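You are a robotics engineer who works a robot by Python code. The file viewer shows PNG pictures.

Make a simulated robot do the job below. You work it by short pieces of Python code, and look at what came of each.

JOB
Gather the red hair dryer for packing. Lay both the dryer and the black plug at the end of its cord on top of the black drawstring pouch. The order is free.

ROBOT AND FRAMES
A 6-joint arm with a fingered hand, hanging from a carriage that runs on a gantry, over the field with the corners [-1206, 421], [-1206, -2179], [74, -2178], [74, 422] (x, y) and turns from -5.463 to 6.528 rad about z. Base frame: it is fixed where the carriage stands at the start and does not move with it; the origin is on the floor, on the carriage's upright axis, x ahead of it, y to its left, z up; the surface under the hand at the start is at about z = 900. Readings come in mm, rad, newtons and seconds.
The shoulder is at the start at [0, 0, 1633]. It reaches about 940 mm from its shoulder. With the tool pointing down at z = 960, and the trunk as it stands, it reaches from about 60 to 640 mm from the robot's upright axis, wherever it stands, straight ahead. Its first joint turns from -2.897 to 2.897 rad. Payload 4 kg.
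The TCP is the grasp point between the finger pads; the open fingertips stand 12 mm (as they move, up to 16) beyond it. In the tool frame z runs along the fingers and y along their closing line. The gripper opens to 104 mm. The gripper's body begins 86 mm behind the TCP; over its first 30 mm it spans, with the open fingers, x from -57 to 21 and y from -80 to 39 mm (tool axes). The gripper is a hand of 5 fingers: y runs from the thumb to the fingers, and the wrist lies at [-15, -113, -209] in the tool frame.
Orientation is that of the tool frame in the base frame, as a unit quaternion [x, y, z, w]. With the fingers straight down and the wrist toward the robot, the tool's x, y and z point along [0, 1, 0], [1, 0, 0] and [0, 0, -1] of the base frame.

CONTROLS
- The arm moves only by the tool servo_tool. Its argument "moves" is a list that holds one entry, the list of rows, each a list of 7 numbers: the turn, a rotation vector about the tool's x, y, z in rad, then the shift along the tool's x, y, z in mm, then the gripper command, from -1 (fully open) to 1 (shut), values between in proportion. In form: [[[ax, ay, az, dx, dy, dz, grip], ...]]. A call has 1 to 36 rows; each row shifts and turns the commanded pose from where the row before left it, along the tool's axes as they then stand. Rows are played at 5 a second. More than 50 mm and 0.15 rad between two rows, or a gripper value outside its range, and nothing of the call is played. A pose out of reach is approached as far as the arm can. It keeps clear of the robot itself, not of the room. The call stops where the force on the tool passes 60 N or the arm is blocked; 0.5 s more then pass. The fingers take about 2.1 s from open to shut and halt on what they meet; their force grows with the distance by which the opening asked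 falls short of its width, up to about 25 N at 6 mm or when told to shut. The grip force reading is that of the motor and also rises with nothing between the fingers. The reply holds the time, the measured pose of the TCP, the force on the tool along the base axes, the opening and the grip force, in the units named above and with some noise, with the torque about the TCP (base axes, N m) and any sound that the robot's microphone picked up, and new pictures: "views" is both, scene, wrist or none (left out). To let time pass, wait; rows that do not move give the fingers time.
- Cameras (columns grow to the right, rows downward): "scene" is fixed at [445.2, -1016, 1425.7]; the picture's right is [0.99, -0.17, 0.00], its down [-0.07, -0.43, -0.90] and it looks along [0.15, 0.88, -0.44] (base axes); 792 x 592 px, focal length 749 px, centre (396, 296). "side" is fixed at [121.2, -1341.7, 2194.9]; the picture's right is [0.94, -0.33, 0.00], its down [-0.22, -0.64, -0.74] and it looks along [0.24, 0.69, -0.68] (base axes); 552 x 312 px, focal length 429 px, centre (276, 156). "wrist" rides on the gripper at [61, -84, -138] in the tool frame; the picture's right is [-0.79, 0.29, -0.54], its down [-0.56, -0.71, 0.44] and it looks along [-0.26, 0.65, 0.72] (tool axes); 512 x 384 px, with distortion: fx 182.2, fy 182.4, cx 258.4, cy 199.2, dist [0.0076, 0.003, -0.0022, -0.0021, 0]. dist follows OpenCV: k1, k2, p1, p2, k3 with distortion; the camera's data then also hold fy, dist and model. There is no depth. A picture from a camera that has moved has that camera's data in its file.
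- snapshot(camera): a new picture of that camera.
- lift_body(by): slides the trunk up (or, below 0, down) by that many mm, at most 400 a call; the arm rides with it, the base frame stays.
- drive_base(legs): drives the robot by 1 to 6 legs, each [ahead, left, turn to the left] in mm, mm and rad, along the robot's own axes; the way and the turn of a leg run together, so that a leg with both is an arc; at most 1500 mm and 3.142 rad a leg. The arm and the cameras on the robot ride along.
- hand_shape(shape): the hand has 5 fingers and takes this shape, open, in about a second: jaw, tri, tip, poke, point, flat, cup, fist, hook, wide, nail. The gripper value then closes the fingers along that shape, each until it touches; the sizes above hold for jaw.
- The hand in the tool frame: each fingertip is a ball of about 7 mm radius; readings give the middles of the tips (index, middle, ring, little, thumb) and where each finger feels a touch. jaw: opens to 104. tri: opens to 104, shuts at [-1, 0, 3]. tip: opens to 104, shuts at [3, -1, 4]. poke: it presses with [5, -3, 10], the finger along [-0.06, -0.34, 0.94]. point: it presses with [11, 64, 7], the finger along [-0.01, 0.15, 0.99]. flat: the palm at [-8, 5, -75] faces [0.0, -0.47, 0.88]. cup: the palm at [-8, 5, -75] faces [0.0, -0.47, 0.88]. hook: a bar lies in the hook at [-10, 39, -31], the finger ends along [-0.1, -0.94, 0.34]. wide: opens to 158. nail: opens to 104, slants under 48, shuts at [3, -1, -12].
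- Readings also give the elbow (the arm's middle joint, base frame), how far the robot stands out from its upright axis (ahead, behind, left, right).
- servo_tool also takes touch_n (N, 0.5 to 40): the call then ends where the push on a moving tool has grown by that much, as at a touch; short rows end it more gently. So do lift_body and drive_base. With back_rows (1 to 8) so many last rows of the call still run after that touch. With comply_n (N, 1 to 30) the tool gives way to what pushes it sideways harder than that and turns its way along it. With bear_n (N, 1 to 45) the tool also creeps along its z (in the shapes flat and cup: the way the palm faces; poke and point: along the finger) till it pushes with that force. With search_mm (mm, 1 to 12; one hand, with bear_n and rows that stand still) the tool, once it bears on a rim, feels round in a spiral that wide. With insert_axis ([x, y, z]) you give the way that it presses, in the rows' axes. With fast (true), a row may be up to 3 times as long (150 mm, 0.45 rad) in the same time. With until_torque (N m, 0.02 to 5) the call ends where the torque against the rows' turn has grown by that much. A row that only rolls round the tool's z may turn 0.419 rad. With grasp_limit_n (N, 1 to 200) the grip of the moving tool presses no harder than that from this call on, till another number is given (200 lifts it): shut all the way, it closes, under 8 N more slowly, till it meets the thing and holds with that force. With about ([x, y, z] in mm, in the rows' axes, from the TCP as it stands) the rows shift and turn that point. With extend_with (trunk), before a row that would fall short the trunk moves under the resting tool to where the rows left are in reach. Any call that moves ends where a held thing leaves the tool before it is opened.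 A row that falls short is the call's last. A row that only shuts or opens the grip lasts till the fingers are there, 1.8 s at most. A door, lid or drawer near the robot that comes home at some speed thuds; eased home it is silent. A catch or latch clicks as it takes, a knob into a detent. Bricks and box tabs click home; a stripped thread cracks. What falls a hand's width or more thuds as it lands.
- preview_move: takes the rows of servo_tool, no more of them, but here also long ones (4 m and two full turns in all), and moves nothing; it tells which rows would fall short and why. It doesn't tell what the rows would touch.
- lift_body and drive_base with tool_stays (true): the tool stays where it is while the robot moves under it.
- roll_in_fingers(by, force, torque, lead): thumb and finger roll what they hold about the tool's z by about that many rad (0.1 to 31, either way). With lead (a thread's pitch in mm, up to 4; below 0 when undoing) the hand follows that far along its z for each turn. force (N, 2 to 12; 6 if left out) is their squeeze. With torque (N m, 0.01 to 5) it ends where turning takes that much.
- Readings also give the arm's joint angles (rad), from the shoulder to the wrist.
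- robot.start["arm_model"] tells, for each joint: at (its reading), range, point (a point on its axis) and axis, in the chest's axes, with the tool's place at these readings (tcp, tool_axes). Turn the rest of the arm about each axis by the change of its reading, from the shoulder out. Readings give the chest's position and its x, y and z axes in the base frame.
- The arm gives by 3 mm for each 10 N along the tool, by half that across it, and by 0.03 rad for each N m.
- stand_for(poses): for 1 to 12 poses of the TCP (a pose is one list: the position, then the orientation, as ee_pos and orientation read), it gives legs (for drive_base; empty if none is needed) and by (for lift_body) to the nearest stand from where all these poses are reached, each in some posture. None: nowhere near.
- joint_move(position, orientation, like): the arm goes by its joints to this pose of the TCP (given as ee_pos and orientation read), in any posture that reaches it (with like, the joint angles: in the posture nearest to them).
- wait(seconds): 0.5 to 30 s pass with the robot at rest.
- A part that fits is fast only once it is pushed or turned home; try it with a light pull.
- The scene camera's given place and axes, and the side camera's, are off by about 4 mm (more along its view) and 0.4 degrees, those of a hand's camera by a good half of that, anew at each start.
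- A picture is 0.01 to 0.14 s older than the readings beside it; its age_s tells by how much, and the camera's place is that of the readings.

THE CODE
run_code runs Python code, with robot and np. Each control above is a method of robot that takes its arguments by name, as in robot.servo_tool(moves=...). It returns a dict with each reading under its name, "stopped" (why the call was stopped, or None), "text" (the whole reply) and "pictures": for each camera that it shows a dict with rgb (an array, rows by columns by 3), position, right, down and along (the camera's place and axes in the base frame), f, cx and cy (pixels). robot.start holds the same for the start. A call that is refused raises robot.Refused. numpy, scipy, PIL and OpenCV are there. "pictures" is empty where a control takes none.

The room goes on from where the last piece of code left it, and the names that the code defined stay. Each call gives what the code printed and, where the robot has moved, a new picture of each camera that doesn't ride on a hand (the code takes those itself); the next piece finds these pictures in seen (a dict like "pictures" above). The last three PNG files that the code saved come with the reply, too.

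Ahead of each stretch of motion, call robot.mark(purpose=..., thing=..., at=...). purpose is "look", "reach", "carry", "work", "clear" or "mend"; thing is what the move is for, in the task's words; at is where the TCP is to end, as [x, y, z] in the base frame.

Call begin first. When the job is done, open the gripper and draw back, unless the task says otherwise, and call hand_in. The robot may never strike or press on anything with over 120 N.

Request:
begin()

```text
The code runs in /workdir/runs/start0.
time: 0.0
ee_pos: [382.6, -400.7, 1139.9]
orientation: [0.708, 0.706, 0.0, 0.001]
contact_force: [0.4, -0.2, 0.3]
torque: [-0.05, -0.01, 0.0]
gripper_width: 103.5
gripper_force: 0.0
shape: jaw
fingertips: [[11.0, 58.2, 3.3], [-10.1, 58.3, 3.4], [-31.8, 59.1, 0.7], [-54.7, 54.2, -17.8], [0.3, -58.7, 1.3]]
joint angles: [1.154, 0.553, 0.0, 1.223, -1.429, -0.981, 0.34]
elbow: [91.9, -210.5, 1334.4]
trunk travel left (down, up): [-584.0, 14.0]
robot x, y, heading: [-3.2, 5.9, 0.004]
stands out: [459.0, 94.0, 97.0, 490.0]
chest position: [-0.7, -0.6, 1632.6]
chest axes: [[1.0, 0.0, 0.0], [0.0, 1.0, 0.0], [0.0, 0.0, 1.0]]
at 0 s; pictures: scene, side
```

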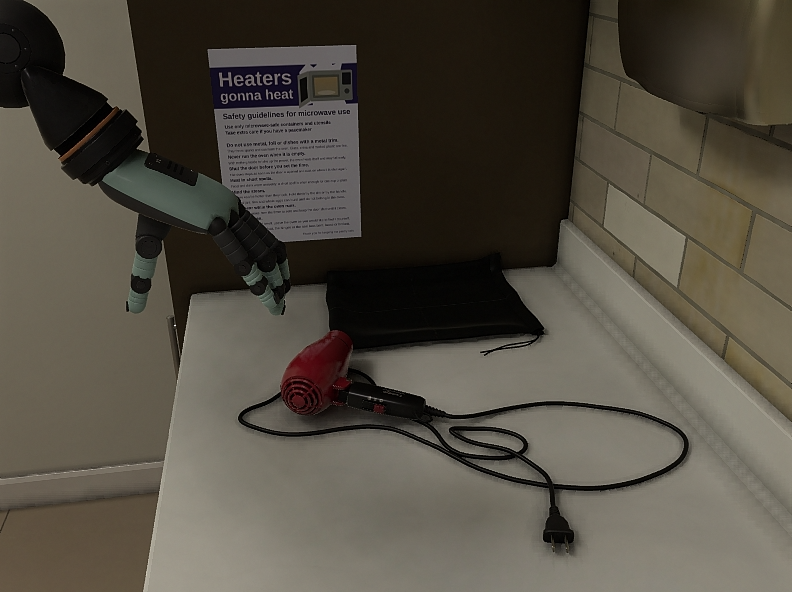

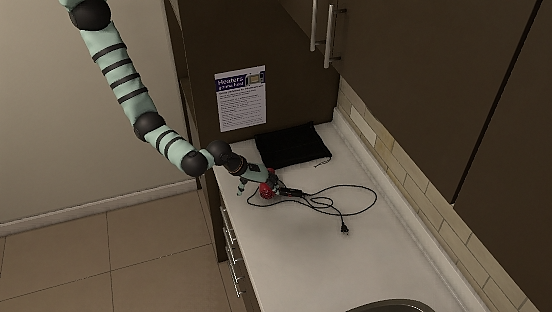

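```python
from PIL import Image
import cv2, json
print(robot.start.keys())
for k,v in robot.start.items():
    if k not in('pictures','text'): print(k,v)
P=robot.start['pictures']
for c,p in P.items():
    print(c,{k:v for k,v in p.items() if k!='rgb'})
w=robot.snapshot(camera='wrist')
print(w['text'])
W0=w['pictures']['wrist']
print({k:v for k,v in W0.items() if k!='rgb'})
def crop(p,box,s,name,gamma=1.0):
    a=p['rgb'].astype(float)/255
    a=(a**gamma*255).astype(np.uint8)
    im=Image.fromarray(a).crop(box)
    im=im.resize((im.width*s,im.height*s),Image.LANCZOS); im.save(name)
crop(P['scene'],(220,230,720,580),3,'a.png',0.6)
crop(P['side'],(210,100,410,260),6,'b.png',0.6)
crop(W0,(0,0,512,384),2,'c.png',0.7)
```

```text
dict_keys(['stopped', 'text', 'time', 'ee_pos', 'orientation', 'contact_force', 'torque', 'gripper_width', 'gripper_force', 'shape', 'fingertips', 'joint angles', 'elbow', 'trunk travel left (down, up)', 'robot x, y, heading', 'stands out', 'chest position', 'chest axes', 'pictures', 'arm_model'])
stopped None
time 0.0
ee_pos [382.6, -400.7, 1139.9]
orientation [0.708, 0.706, 0.0, 0.001]
contact_force [0.4, -0.2, 0.3]
torque [-0.05, -0.01, 0.0]
gripper_width 103.5
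gripper_force 0.0
shape jaw
fingertips [[11.0, 58.2, 3.3], [-10.1, 58.3, 3.4], [-31.8, 59.1, 0.7], [-54.7, 54.2, -17.8], [0.3, -58.7, 1.3]]
joint angles [1.154, 0.553, 0.0, 1.223, -1.429, -0.981, 0.34]
elbow [91.9, -210.5, 1334.4]
trunk travel left (down, up) [-584.0, 14.0]
robot x, y, heading [-3.2, 5.9, 0.004]
stands out [459.0, 94.0, 97.0, 490.0]
chest position [-0.7, -0.6, 1632.6]
chest axes [[1.0, 0.0, 0.0], [0.0, 1.0, 0.0], [0.0, 0.0, 1.0]]
arm_model {'at': [1.15314, 0.55257, 0.0, 1.22435, -1.43012, -0.9814, 0.34034], 'range': [[-2.86234, 2.86234], [-1.15192, 2.16421], [0.0, 0.0], [0.03491, 2.56563], [-1.46608, 1.46608], [-2.00713, 2.00713], [-3.00197, 3.00197]], 'point': [[0.0, 0.0, 102.8], [0.0, 0.0, 0.0], [24.0, -54.1, -96.0], [93.0, -209.5, -300.2], [193.8, -436.6, -286.6], [268.9, -415.0, -284.4], [311.1, -415.1, -340.2]], 'axis': [[0.0, 0.0, -1.0], [-0.914, -0.4057, 0.0], [0.0, 0.0, 0.0], [-0.914, -0.4057, 0.0], [0.083, -0.187, -0.9788], [0.2651, -0.9427, 0.2026], [0.603, -0.0019, -0.7977]], 'slides': [False, False, False, False, False, False, False], 'tcp': [382.7, -400.4, -493.5], 'tool_axes': [[0.0013, 1.0, -0.0014], [1.0, -0.0013, 0.0015], [0.0015, -0.0014, -1.0]]}
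scene {'position': array([  445.2, -1016. ,  1425.7]), 'right': array([ 0.9855, -0.1696,  0.    ]), 'down': array([-0.0749, -0.435 , -0.8973]), 'along': array([ 0.1522,  0.8843, -0.4414]), 'f': 749.2, 'cx': 396.0, 'cy': 296.0, 'age_s': 0.096}
wrist {'position': array([ 298.3, -339.2, 1278.8]), 'right': array([ 0.2877, -0.7877,  0.5448]), 'down': array([-0.7061, -0.5587, -0.435 ]), 'along': array([ 0.647 , -0.2595, -0.717 ]), 'f': 182.2, 'cx': 258.4, 'cy': 199.2, 'fy': 182.4, 'dist': array([ 0.0076,  0.003 , -0.0022, -0.0021,  0.    ]), 'model': 'radial', 'age_s': 0.038}
side {'position': array([  121.2, -1341.7,  2194.9]), 'right': array([ 0.9441, -0.3297,  0.    ]), 'down': array([-0.2234, -0.6398, -0.7353]), 'along': array([ 0.2424,  0.6942, -0.6777]), 'f': 428.6, 'cx': 276.0, 'cy': 156.0, 'age_s': 0.059}
taken
{'position': array([ 298.3, -339.2, 1278.8]), 'right': array([ 0.2877, -0.7877,  0.5448]), 'down': array([-0.7061, -0.5587, -0.435 ]), 'along': array([ 0.647 , -0.2595, -0.717 ]), 'f': 182.2, 'cx': 258.4, 'cy': 199.2, 'fy': 182.4, 'dist': array([ 0.0076,  0.003 , -0.0022, -0.0021,  0.    ]), 'model': 'radial', 'age_s': 0.038}
at 0 s; pictures: a.png, b.png, c.png
```

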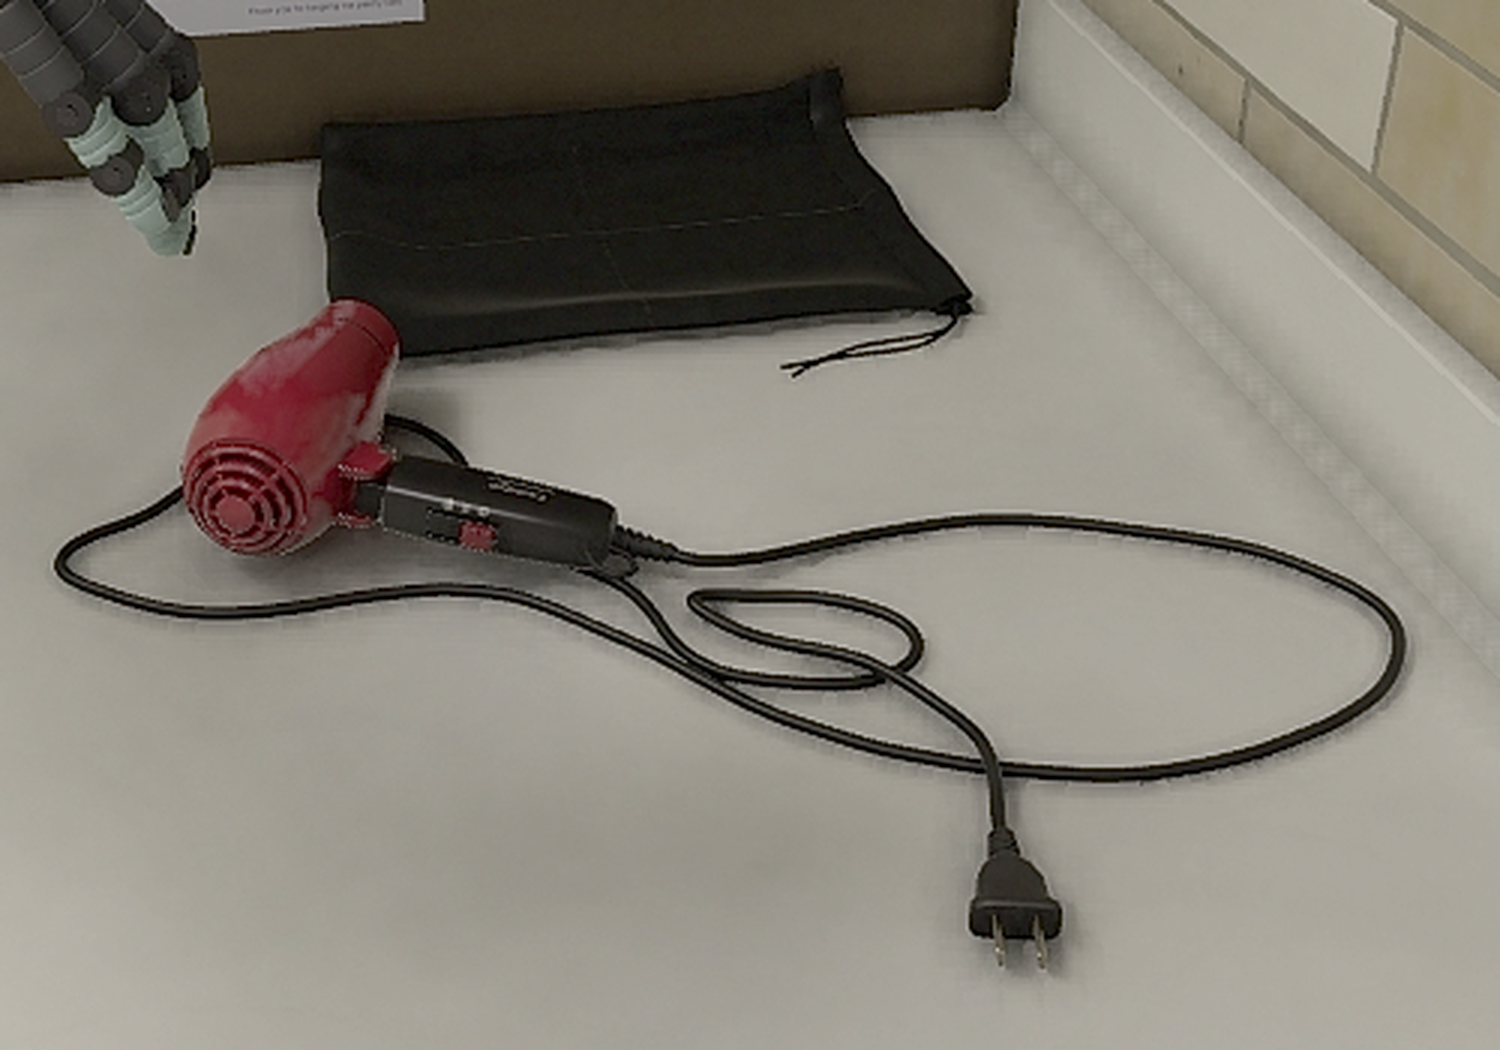

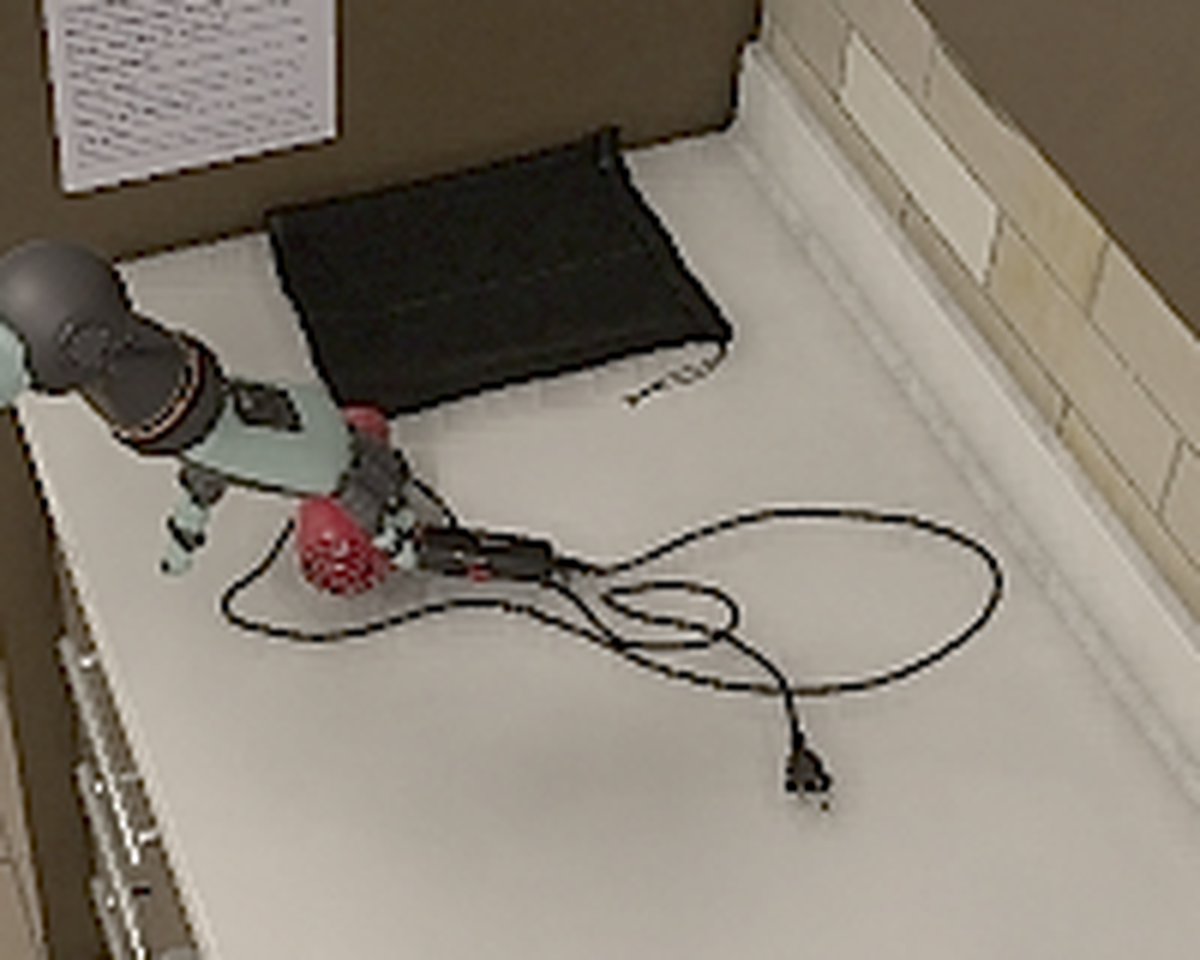

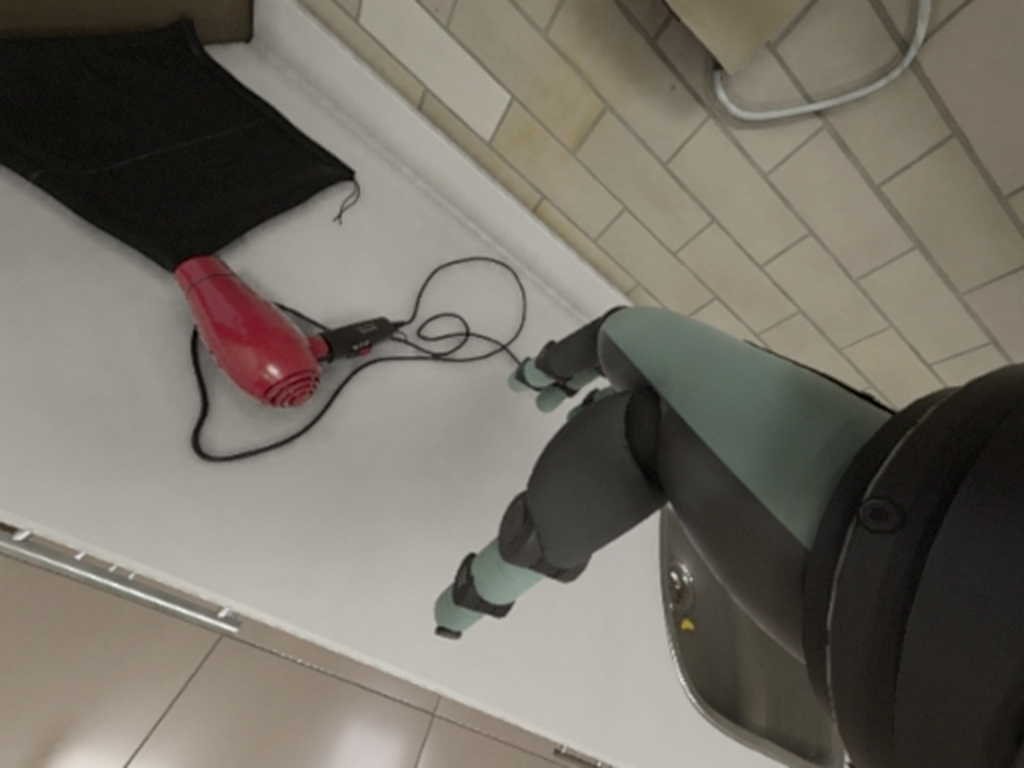

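```python
from scipy.spatial.transform import Rotation as Rot
def ray(p,u,v):
    if 'dist' in p:
        K=np.array([[p['f'],0,p['cx']],[0,p['fy'],p['cy']],[0,0,1]])
        x,y=cv2.undistortPoints(np.array([[[u,v]]],float),K,np.array(p['dist']))[0,0]
    else:
        x=(u-p['cx'])/p['f']; y=(v-p['cy'])/p['f']
    d=x*np.array(p['right'])+y*np.array(p['down'])+np.array(p['along'])
    return np.array(p['position'],float), d/np.linalg.norm(d)
def onz(p,u,v,z):
    o,d=ray(p,u,v); return o+d*(z-o[2])/d[2]
def tri(*obs):
    A=np.zeros((3,3));b=np.zeros(3);rs=[]
    for p,u,v in obs:
        o,d=ray(p,u,v);M=np.eye(3)-np.outer(d,d);A+=M;b+=M@o;rs.append((o,M))
    X=np.linalg.solve(A,b)
    return X.round(1),[round(float(np.linalg.norm(M@(X-o))),1) for o,M in rs]
def proj(p,X):
    X=np.asarray(X,float)-np.array(p['position'])
    z=X@np.array(p['along']);x=X@np.array(p['right'])/z;y=X@np.array(p['down'])/z
    if 'dist' in p:
        k1,k2,p1,p2,k3=p['dist'];r2=x*x+y*y;k=1+k1*r2+k2*r2*r2
        x,y=x*k+2*p1*x*y+p2*(r2+2*x*x),y*k+p1*(r2+2*y*y)+2*p2*x*y
        return np.stack([x*p['f']+p['cx'],y*p['fy']+p['cy']],-1)
    return np.stack([x*p['f']+p['cx'],y*p['f']+p['cy']],-1)
def topdown(p,z,name=None,x0=300,x1=1000,y0=-550,y1=250,s=1.5,gamma=0.6,step=50):
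    xs=np.arange(x0,x1,1/s);ys=np.arange(y1,y0,-1/s)
    X,Y=np.meshgrid(xs,ys);uv=proj(p,np.stack([X,Y,np.full_like(X,z)],-1)).astype(np.float32)
    im=cv2.remap(p['rgb'],uv[...,0]-0.5,uv[...,1]-0.5,cv2.INTER_CUBIC)
    im=((im/255.)**gamma*255).astype(np.uint8).copy()
    for x in range(int(np.ceil(x0/step))*step,x1,step):
        c=int((x-x0)*s);cv2.line(im,(c,0),(c,im.shape[0]),(90,160,220),1);cv2.putText(im,str(x),(c+2,12),0,0.4,(255,255,0),1)
    for y in range(int(np.ceil(y0/step))*step,y1,step):
        r=int((y1-y)*s);cv2.line(im,(0,r),(im.shape[1],r),(90,160,220),1);cv2.putText(im,str(y),(2,r-2),0,0.4,(255,255,0),1)
    if name: Image.fromarray(im).save(name)
    return im
S,D=P['scene'],P['side']
sc=lambda u,v:(S,220+u/3,230+v/3)
sd=lambda u,v:(D,210+u/6,100+v/6)
wr=lambda u,v:(W0,u/2,v/2)
print('pouch NR',tri(sc(970,298),sd(730,332),wr(354,175)))
print('pouch FR',tri(sc(838,70),sd(615,130),wr(191,19)))
print('pouch FL',tri(sc(322,125),sd(268,213)))
print('string end',tri(sc(788,371),sd(628,402),wr(337,221)))
print('corner',tri(sc(1008,105),sd(735,125),wr(250,41)))
print('grille ctr',tri(sc(232,510),sd(340,565),wr(294,395)))
print('switch',tri(sc(478,535),sd(481,573),wr(364,351)))
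print('cord left',tri(sc(60,570),sd(225,607),wr(200,452)))
print('cord cross',tri(sc(995,770),sd(790,690),wr(505,346)))
print('plug',tri(sc(1015,895),sd(807,772)))
print('nozzle top',tri(sc(350,300),sd(360,408),wr(195,259)))
print('handle end',tri(sc(615,535),sd(553,560),wr(393,326)))
topdown(S,900,'a.png');topdown(W0,900,'b.png');topdown(D,900,'c.png')
```

```text
pouch NR (array([ 820. , -101.2,  899. ]), [2.9, 6.6, 4.1])
pouch FR (array([821.8, 127.5, 923.8]), [1.9, 3.4, 1.9])
pouch FL (array([530.6, 143.8, 904.7]), [4.3, 4.3])
string end (array([ 720.1, -139.8,  893.1]), [4.8, 6.8, 2.8])
corner (array([934.2, 139.9, 887.5]), [1.6, 5.0, 4.0])
grille ctr (array([ 458.8, -261. ,  930.9]), [9.0, 12.1, 3.8])
switch (array([ 552.4, -278.9,  915.4]), [4.7, 6.9, 2.6])
cord left (array([ 388.5, -232.4,  889.4]), [8.2, 9.3, 3.2])
cord cross (array([ 713.7, -424.9,  898.4]), [6.6, 6.6, 2.1])
plug (array([ 715.3, -452.1,  856.1]), [0.9, 0.9])
nozzle top (array([ 518.3, -126.3,  940.2]), [3.1, 6.2, 3.4])
handle end (array([ 605.1, -284.3,  914.5]), [6.1, 7.8, 2.7])
at 0 s; pictures: a.png, b.png, c.png
```

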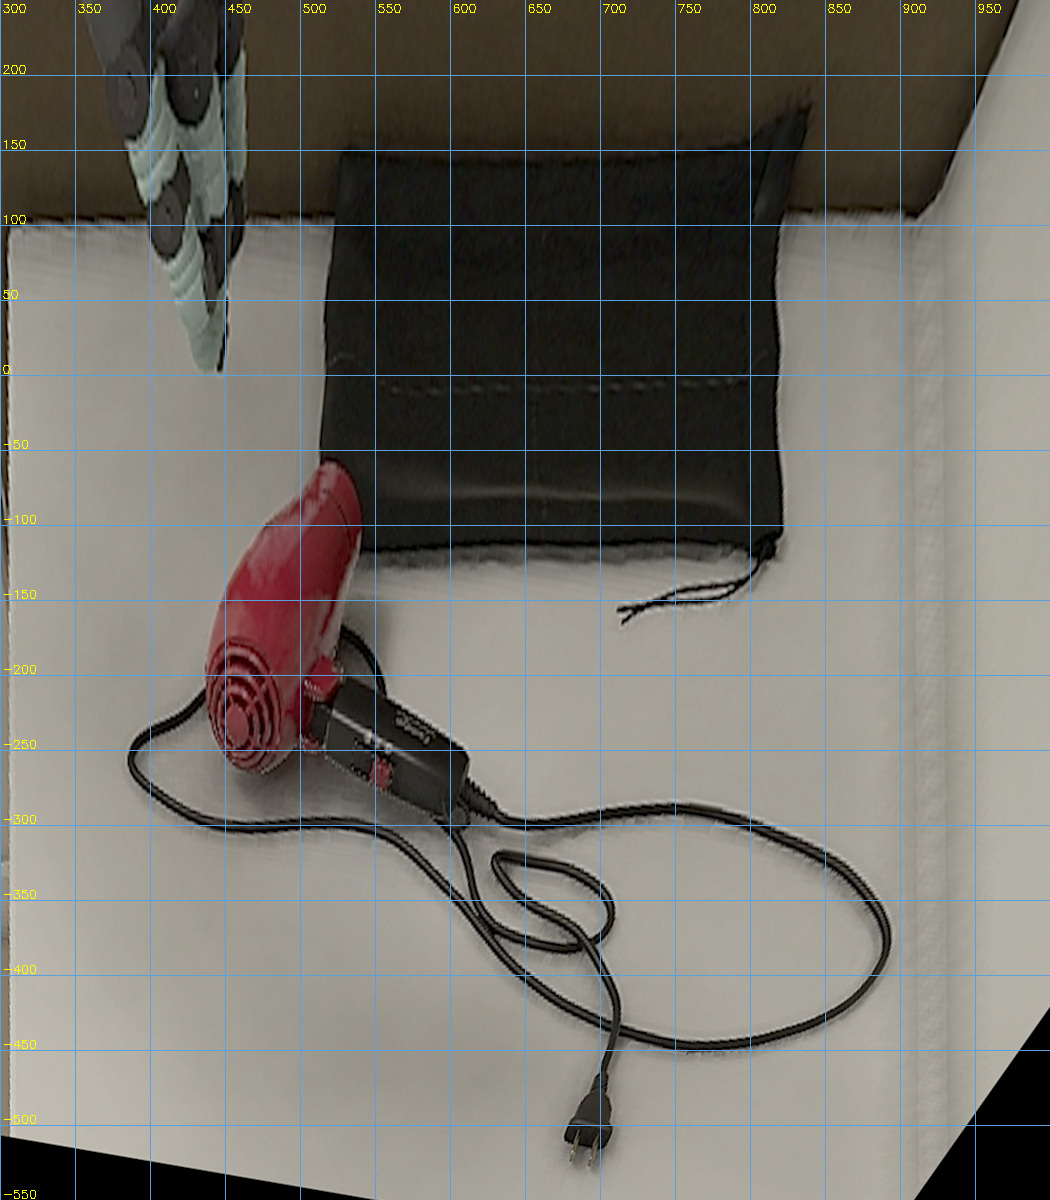

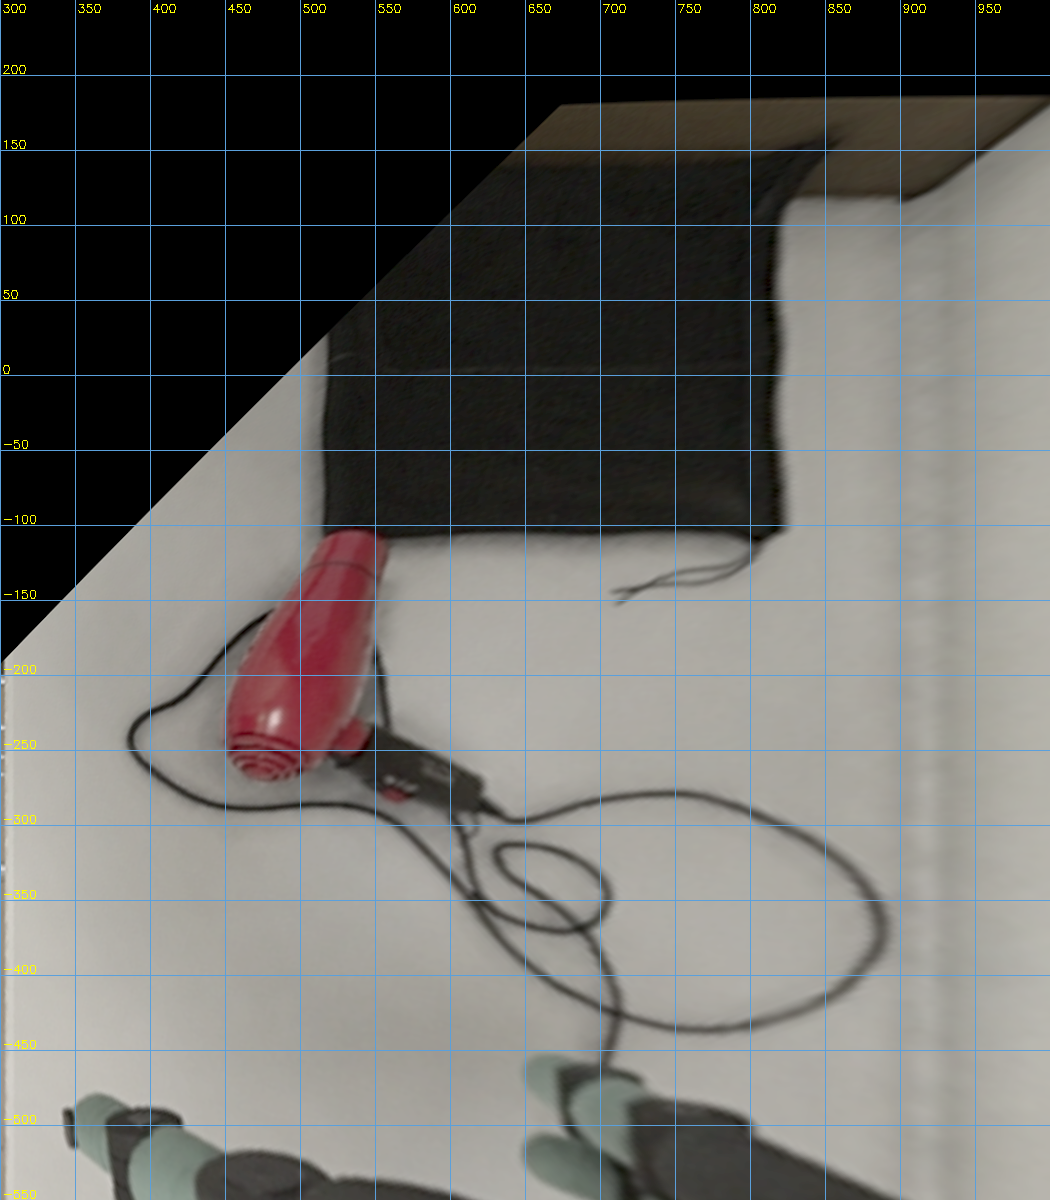

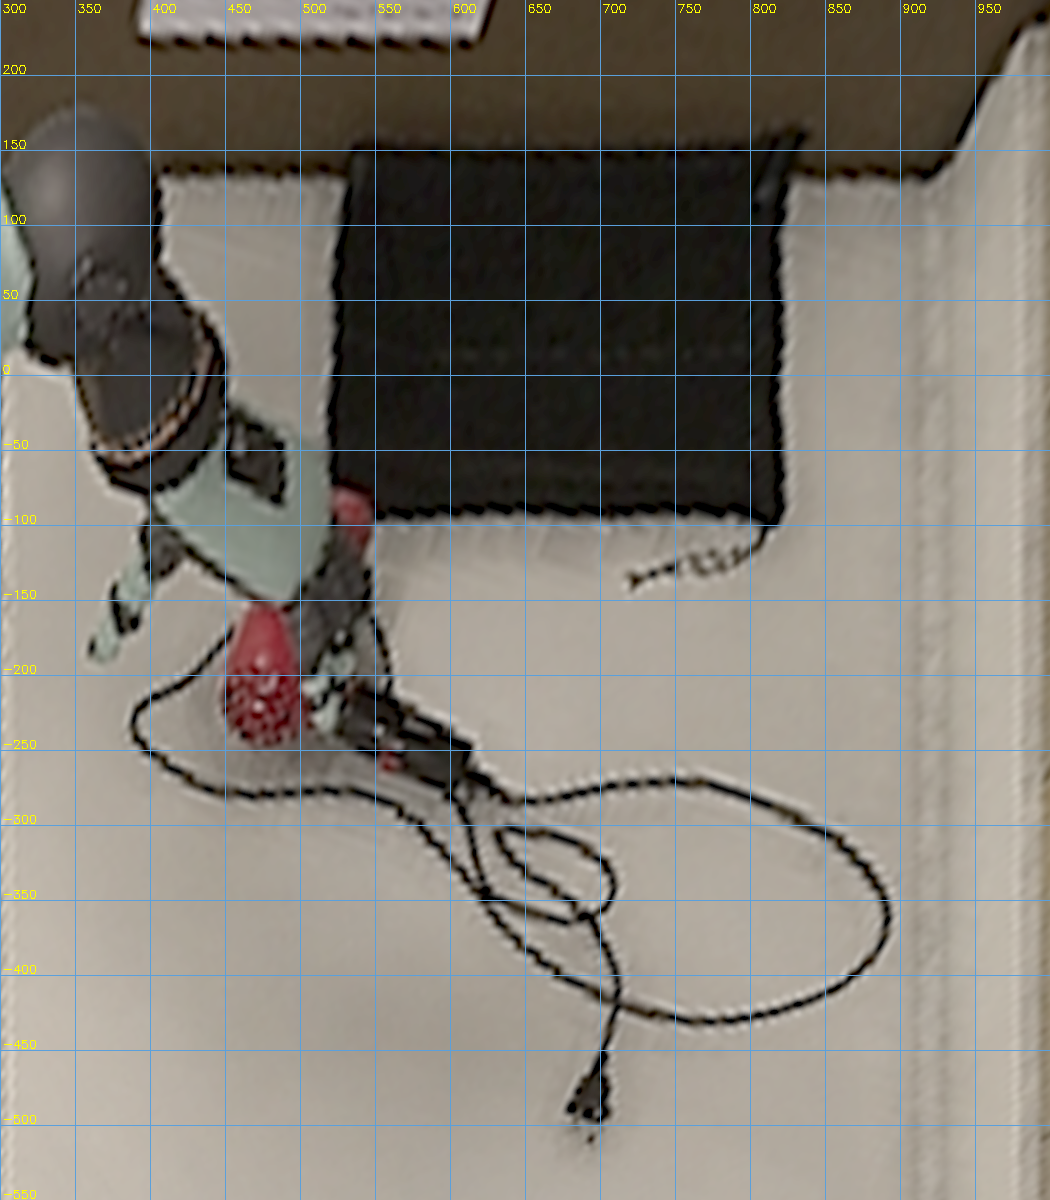

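```python
def gridcrop(p,box,s,name,gamma=0.6,step=10,pts=None):
    a=((p['rgb']/255.)**gamma*255).astype(np.uint8)
    im=Image.fromarray(a).crop(box);im=np.array(im.resize((im.width*s,im.height*s),Image.BICUBIC))
    for u in range(int(np.ceil(box[0]/step))*step,box[2],step):
        c=(u-box[0])*s;cv2.line(im,(c,0),(c,8),(255,255,0),1);cv2.putText(im,str(u),(c+2,20),0,0.4,(255,255,0),1)
    for v in range(int(np.ceil(box[1]/step))*step,box[3],step):
        r=(v-box[1])*s;cv2.line(im,(0,r),(8,r),(255,255,0),1);cv2.putText(im,str(v),(10,r+4),0,0.4,(255,255,0),1)
    if pts is not None:
        for q in proj(p,np.array(pts)):
            cv2.circle(im,(int((q[0]-box[0])*s),int((q[1]-box[1])*s)),2,(0,255,0),-1)
    Image.fromarray(im).save(name)
gridcrop(S,(270,320,460,440),7,'a.png')
gridcrop(W0,(75,115,225,235),8,'b.png')
gridcrop(D,(150,0,552,312),3,'c.png',step=20)
```

```text
at 0 s; pictures: a.png, b.png, c.png
```

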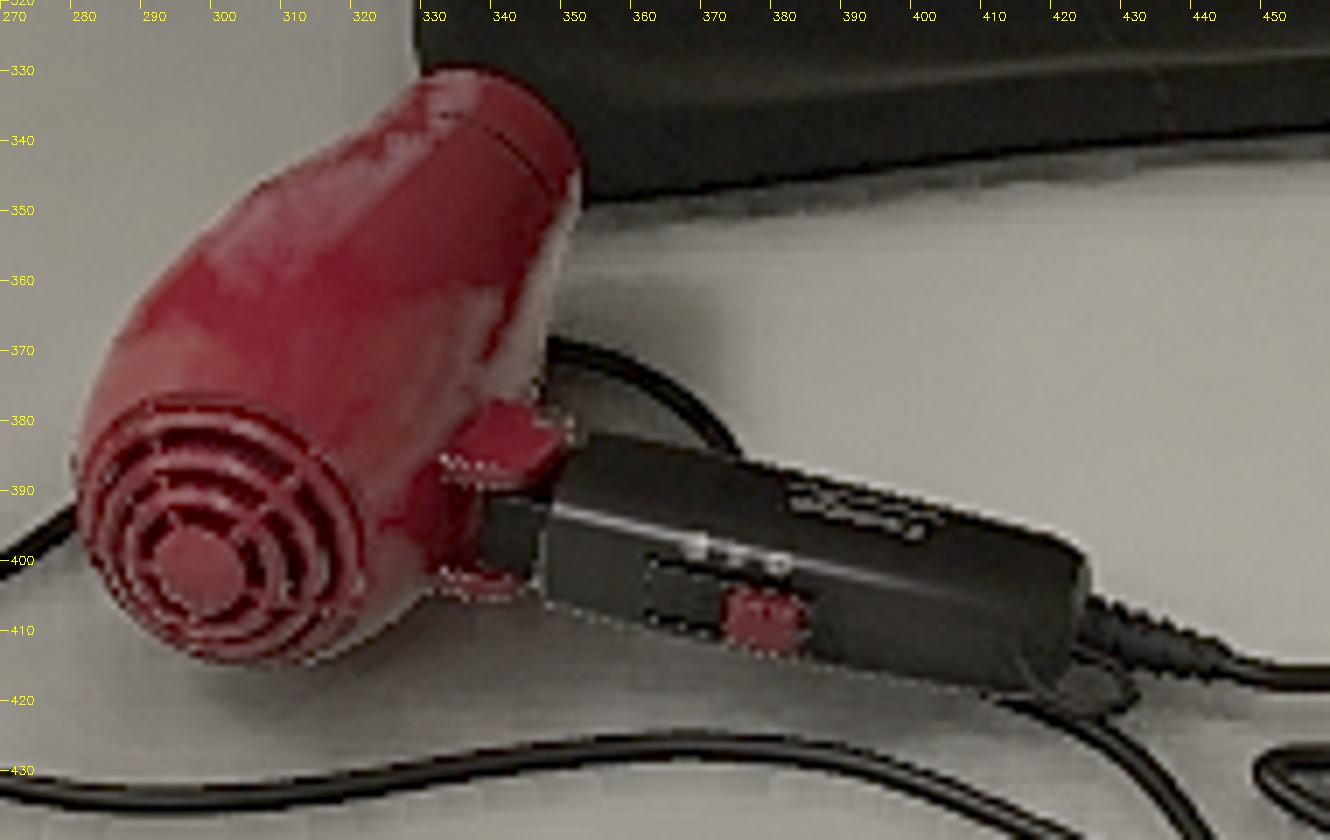

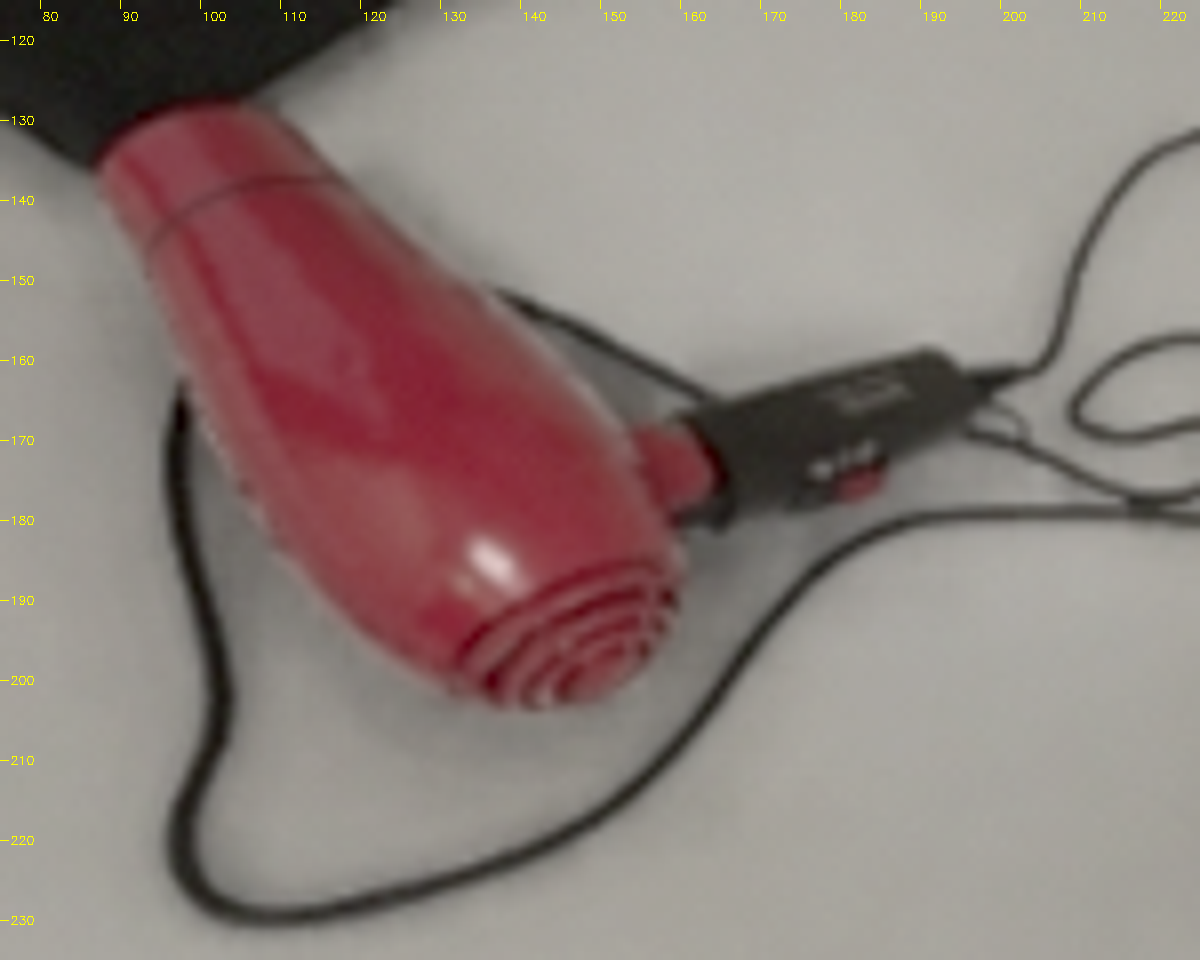

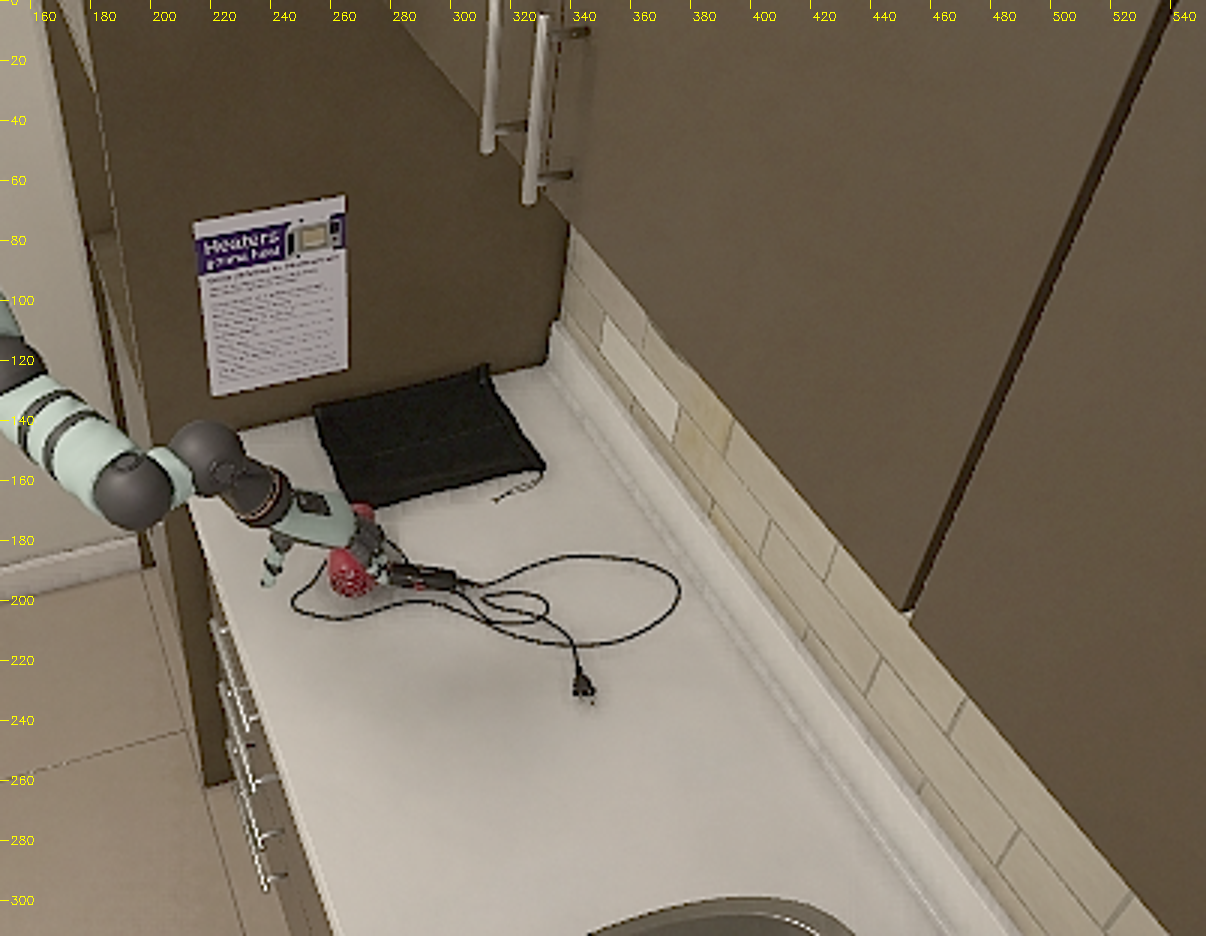

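```python
from scipy.optimize import least_squares
def adj(p,d):
    q=dict(p);R=Rot.from_rotvec(d[3:]).as_matrix()
    q['position']=np.array(p['position'])+d[:3]
    for k in('right','down','along'): q[k]=R@np.array(p[k])
    return q
# points: list of (zprior or None, {cam:(u,v)})
f=lambda t:t[1:]
pts=[(None,{0:f(sc(970,298)),1:f(sd(730,332)),2:f(wr(354,175))}),
(None,{0:f(sc(838,70)),1:f(sd(615,130)),2:f(wr(191,19))}),
(None,{0:f(sc(322,125)),1:f(sd(268,213))}),
(902,{0:f(sc(788,371)),1:f(sd(628,402)),2:f(wr(337,221))}),
(900,{0:f(sc(1008,105)),1:f(sd(735,125)),2:f(wr(250,41))}),
(None,{0:(298.5,402),2:(149,199.5)}),
(None,{0:(379,408.5),1:f(sd(481,573)),2:(182.7,175.3)}),
(906,{0:f(sc(995,770)),1:f(sd(790,690)),2:f(wr(505,346))}),
(906,{0:f(sc(893,675)),1:f(sd(722,636)),2:f(wr(468,334))}),
(None,{0:(392,393),2:(183.5,163.8)}),
(None,{0:(342,382.5),2:(159.5,172.5)}),
(910,{0:f(sc(1015,895)),1:f(sd(807,772))}),
]
cams=[S,D,W0]
sig=[(4,0.007),(4,0.007),(2.3,0.004)]
X0=np.array([tri(*[(cams[c],*uv) for c,uv in o.items()])[0] for z,o in pts])
def res(x):
    cs=[adj(cams[i],x[6*i:6*i+6]) for i in range(3)];X=x[18:].reshape(-1,3);r=[]
    for i in range(3): r+=list(x[6*i:6*i+3]/sig[i][0])+list(x[6*i+3:6*i+6]/sig[i][1])
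    for (z,o),Xi in zip(pts,X):
        for c,uv in o.items(): r+=list((proj(cs[c],Xi)-uv)/0.8)
        if z: r.append((Xi[2]-z)/3)
    return np.array(r)
sol=least_squares(res,np.r_[np.zeros(18),X0.ravel()])
print(sol.cost,sol.x[:18].reshape(3,6).round(4));print(sol.x[18:].reshape(-1,3).round(1))
dS,dD,dW=sol.x[:18].reshape(3,6)
S1,D1,W1=adj(S,dS),adj(D,dD),adj(W0,dW)
# barrel as a chain of spheres: silhouette rays
silS=[(330,331),(320,338.5),(308,345.5),(298,354),(289,365),(282.5,379),(280.5,389),(305,414.8),(315,414),(325,409),(347.5,370),(349,360),(352,350),(353,344)]
silW=[(87.3,137),(93,149),(98.5,164),(106,178),(115,190),(124,197.5),(131,201.5),(110,130.5),(119,139),(133,151),(144,160.5),(153,171),(158.5,181),(160.3,188)]
def axd(o,d,A,a):
    n=np.cross(d,a);n/=np.linalg.norm(n);return abs((o-A)@n)
ts=np.arange(0,165,2.)
kn=np.array([0,8,20,45,70,100,130,164.])
def res2(x):
    A=x[:3];a=np.array([np.sin(x[3])*np.cos(x[4]),np.cos(x[3])*np.cos(x[4]),np.sin(x[4])])
    from scipy.interpolate import PchipInterpolator as PI
    rad=PI(kn,x[5:])(ts);r=[]
    for p,sil in((S1,silS),(W1,silW)):
        for uv in sil:
            o,d=ray(p,*uv)
            C=A+ts[:,None]*a; tt=((C-o)@a)/(d@a); Q=o+tt[:,None]*d
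            r.append(np.min(np.linalg.norm(Q-C,axis=1)-rad))
    r+=list((A-sol.x[18:].reshape(-1,3)[5])/1.0)
    r+=list((x[5:]-[8,22,29,35,33,27,22,20])/8)
    return np.array(r)
s2=least_squares(res2,np.r_[sol.x[18:].reshape(-1,3)[5],0.42,-0.05,8,22,29,35,33,27,22,20])
print(s2.cost,s2.x.round(2))
x=s2.x;A=x[:3];ax=np.array([np.sin(x[3])*np.cos(x[4]),np.cos(x[3])*np.cos(x[4]),np.sin(x[4])])
X=sol.x[18:].reshape(-1,3)
hd=np.array([ax[1],-ax[0],0]);hd/=np.linalg.norm(hd)
for i in (6,9,10): print(i,(X[i]-A)@ax,(X[i]-A)@hd,X[i][2])
pp=[A+t*ax for t in range(0,170,10)]
gridcrop(S1,(270,320,460,440),7,'a.png',pts=pp)
gridcrop(W1,(75,115,225,235),8,'b.png',pts=pp)
topdown(W1,935,'c.png',400,660,-340,-80,4,step=20)
```

```text
9.527240313821439 [[ 1.8040e+00  7.0661e+00  2.5515e+00  2.5000e-03  4.8000e-03 -6.0000e-04]
 [ 9.3000e-02 -1.2757e+00  1.2160e-01 -4.0000e-03 -1.5000e-03  2.0000e-03]
 [-6.2720e-01 -1.9145e+00  1.4875e+00  1.5000e-03 -3.8000e-03 -3.0000e-03]]
[[ 814.2 -111.   908.9]
 [ 815.3  114.1  934.5]
 [ 523.9  108.4  927.3]
 [ 714.5 -148.6  901.8]
 [ 922.6  122.2  900.5]
 [ 456.6 -271.7  934.8]
 [ 549.3 -285.4  923.9]
 [ 709.7 -429.4  904.3]
 [ 690.9 -372.1  903.3]
 [ 566.9 -273.   935.5]
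 [ 509.8 -254.   944.6]
 [ 691.4 -494.5  910. ]]
9.257261510832606 [ 4.5738e+02 -2.7176e+02  9.3597e+02  4.1000e-01 -3.0000e-02  8.6100e+00
  2.3880e+01  3.0040e+01  3.4210e+01  3.3410e+01  2.8440e+01  2.1680e+01
  1.7330e+01]
6 24.817628655071235 89.63270779913921 923.8754386273333
9 42.969037962226686 100.76553355836917 935.4931437641831
10 37.100966433951356 40.85948767429274 944.5689906946867
at 0 s; pictures: a.png, b.png, c.png
```

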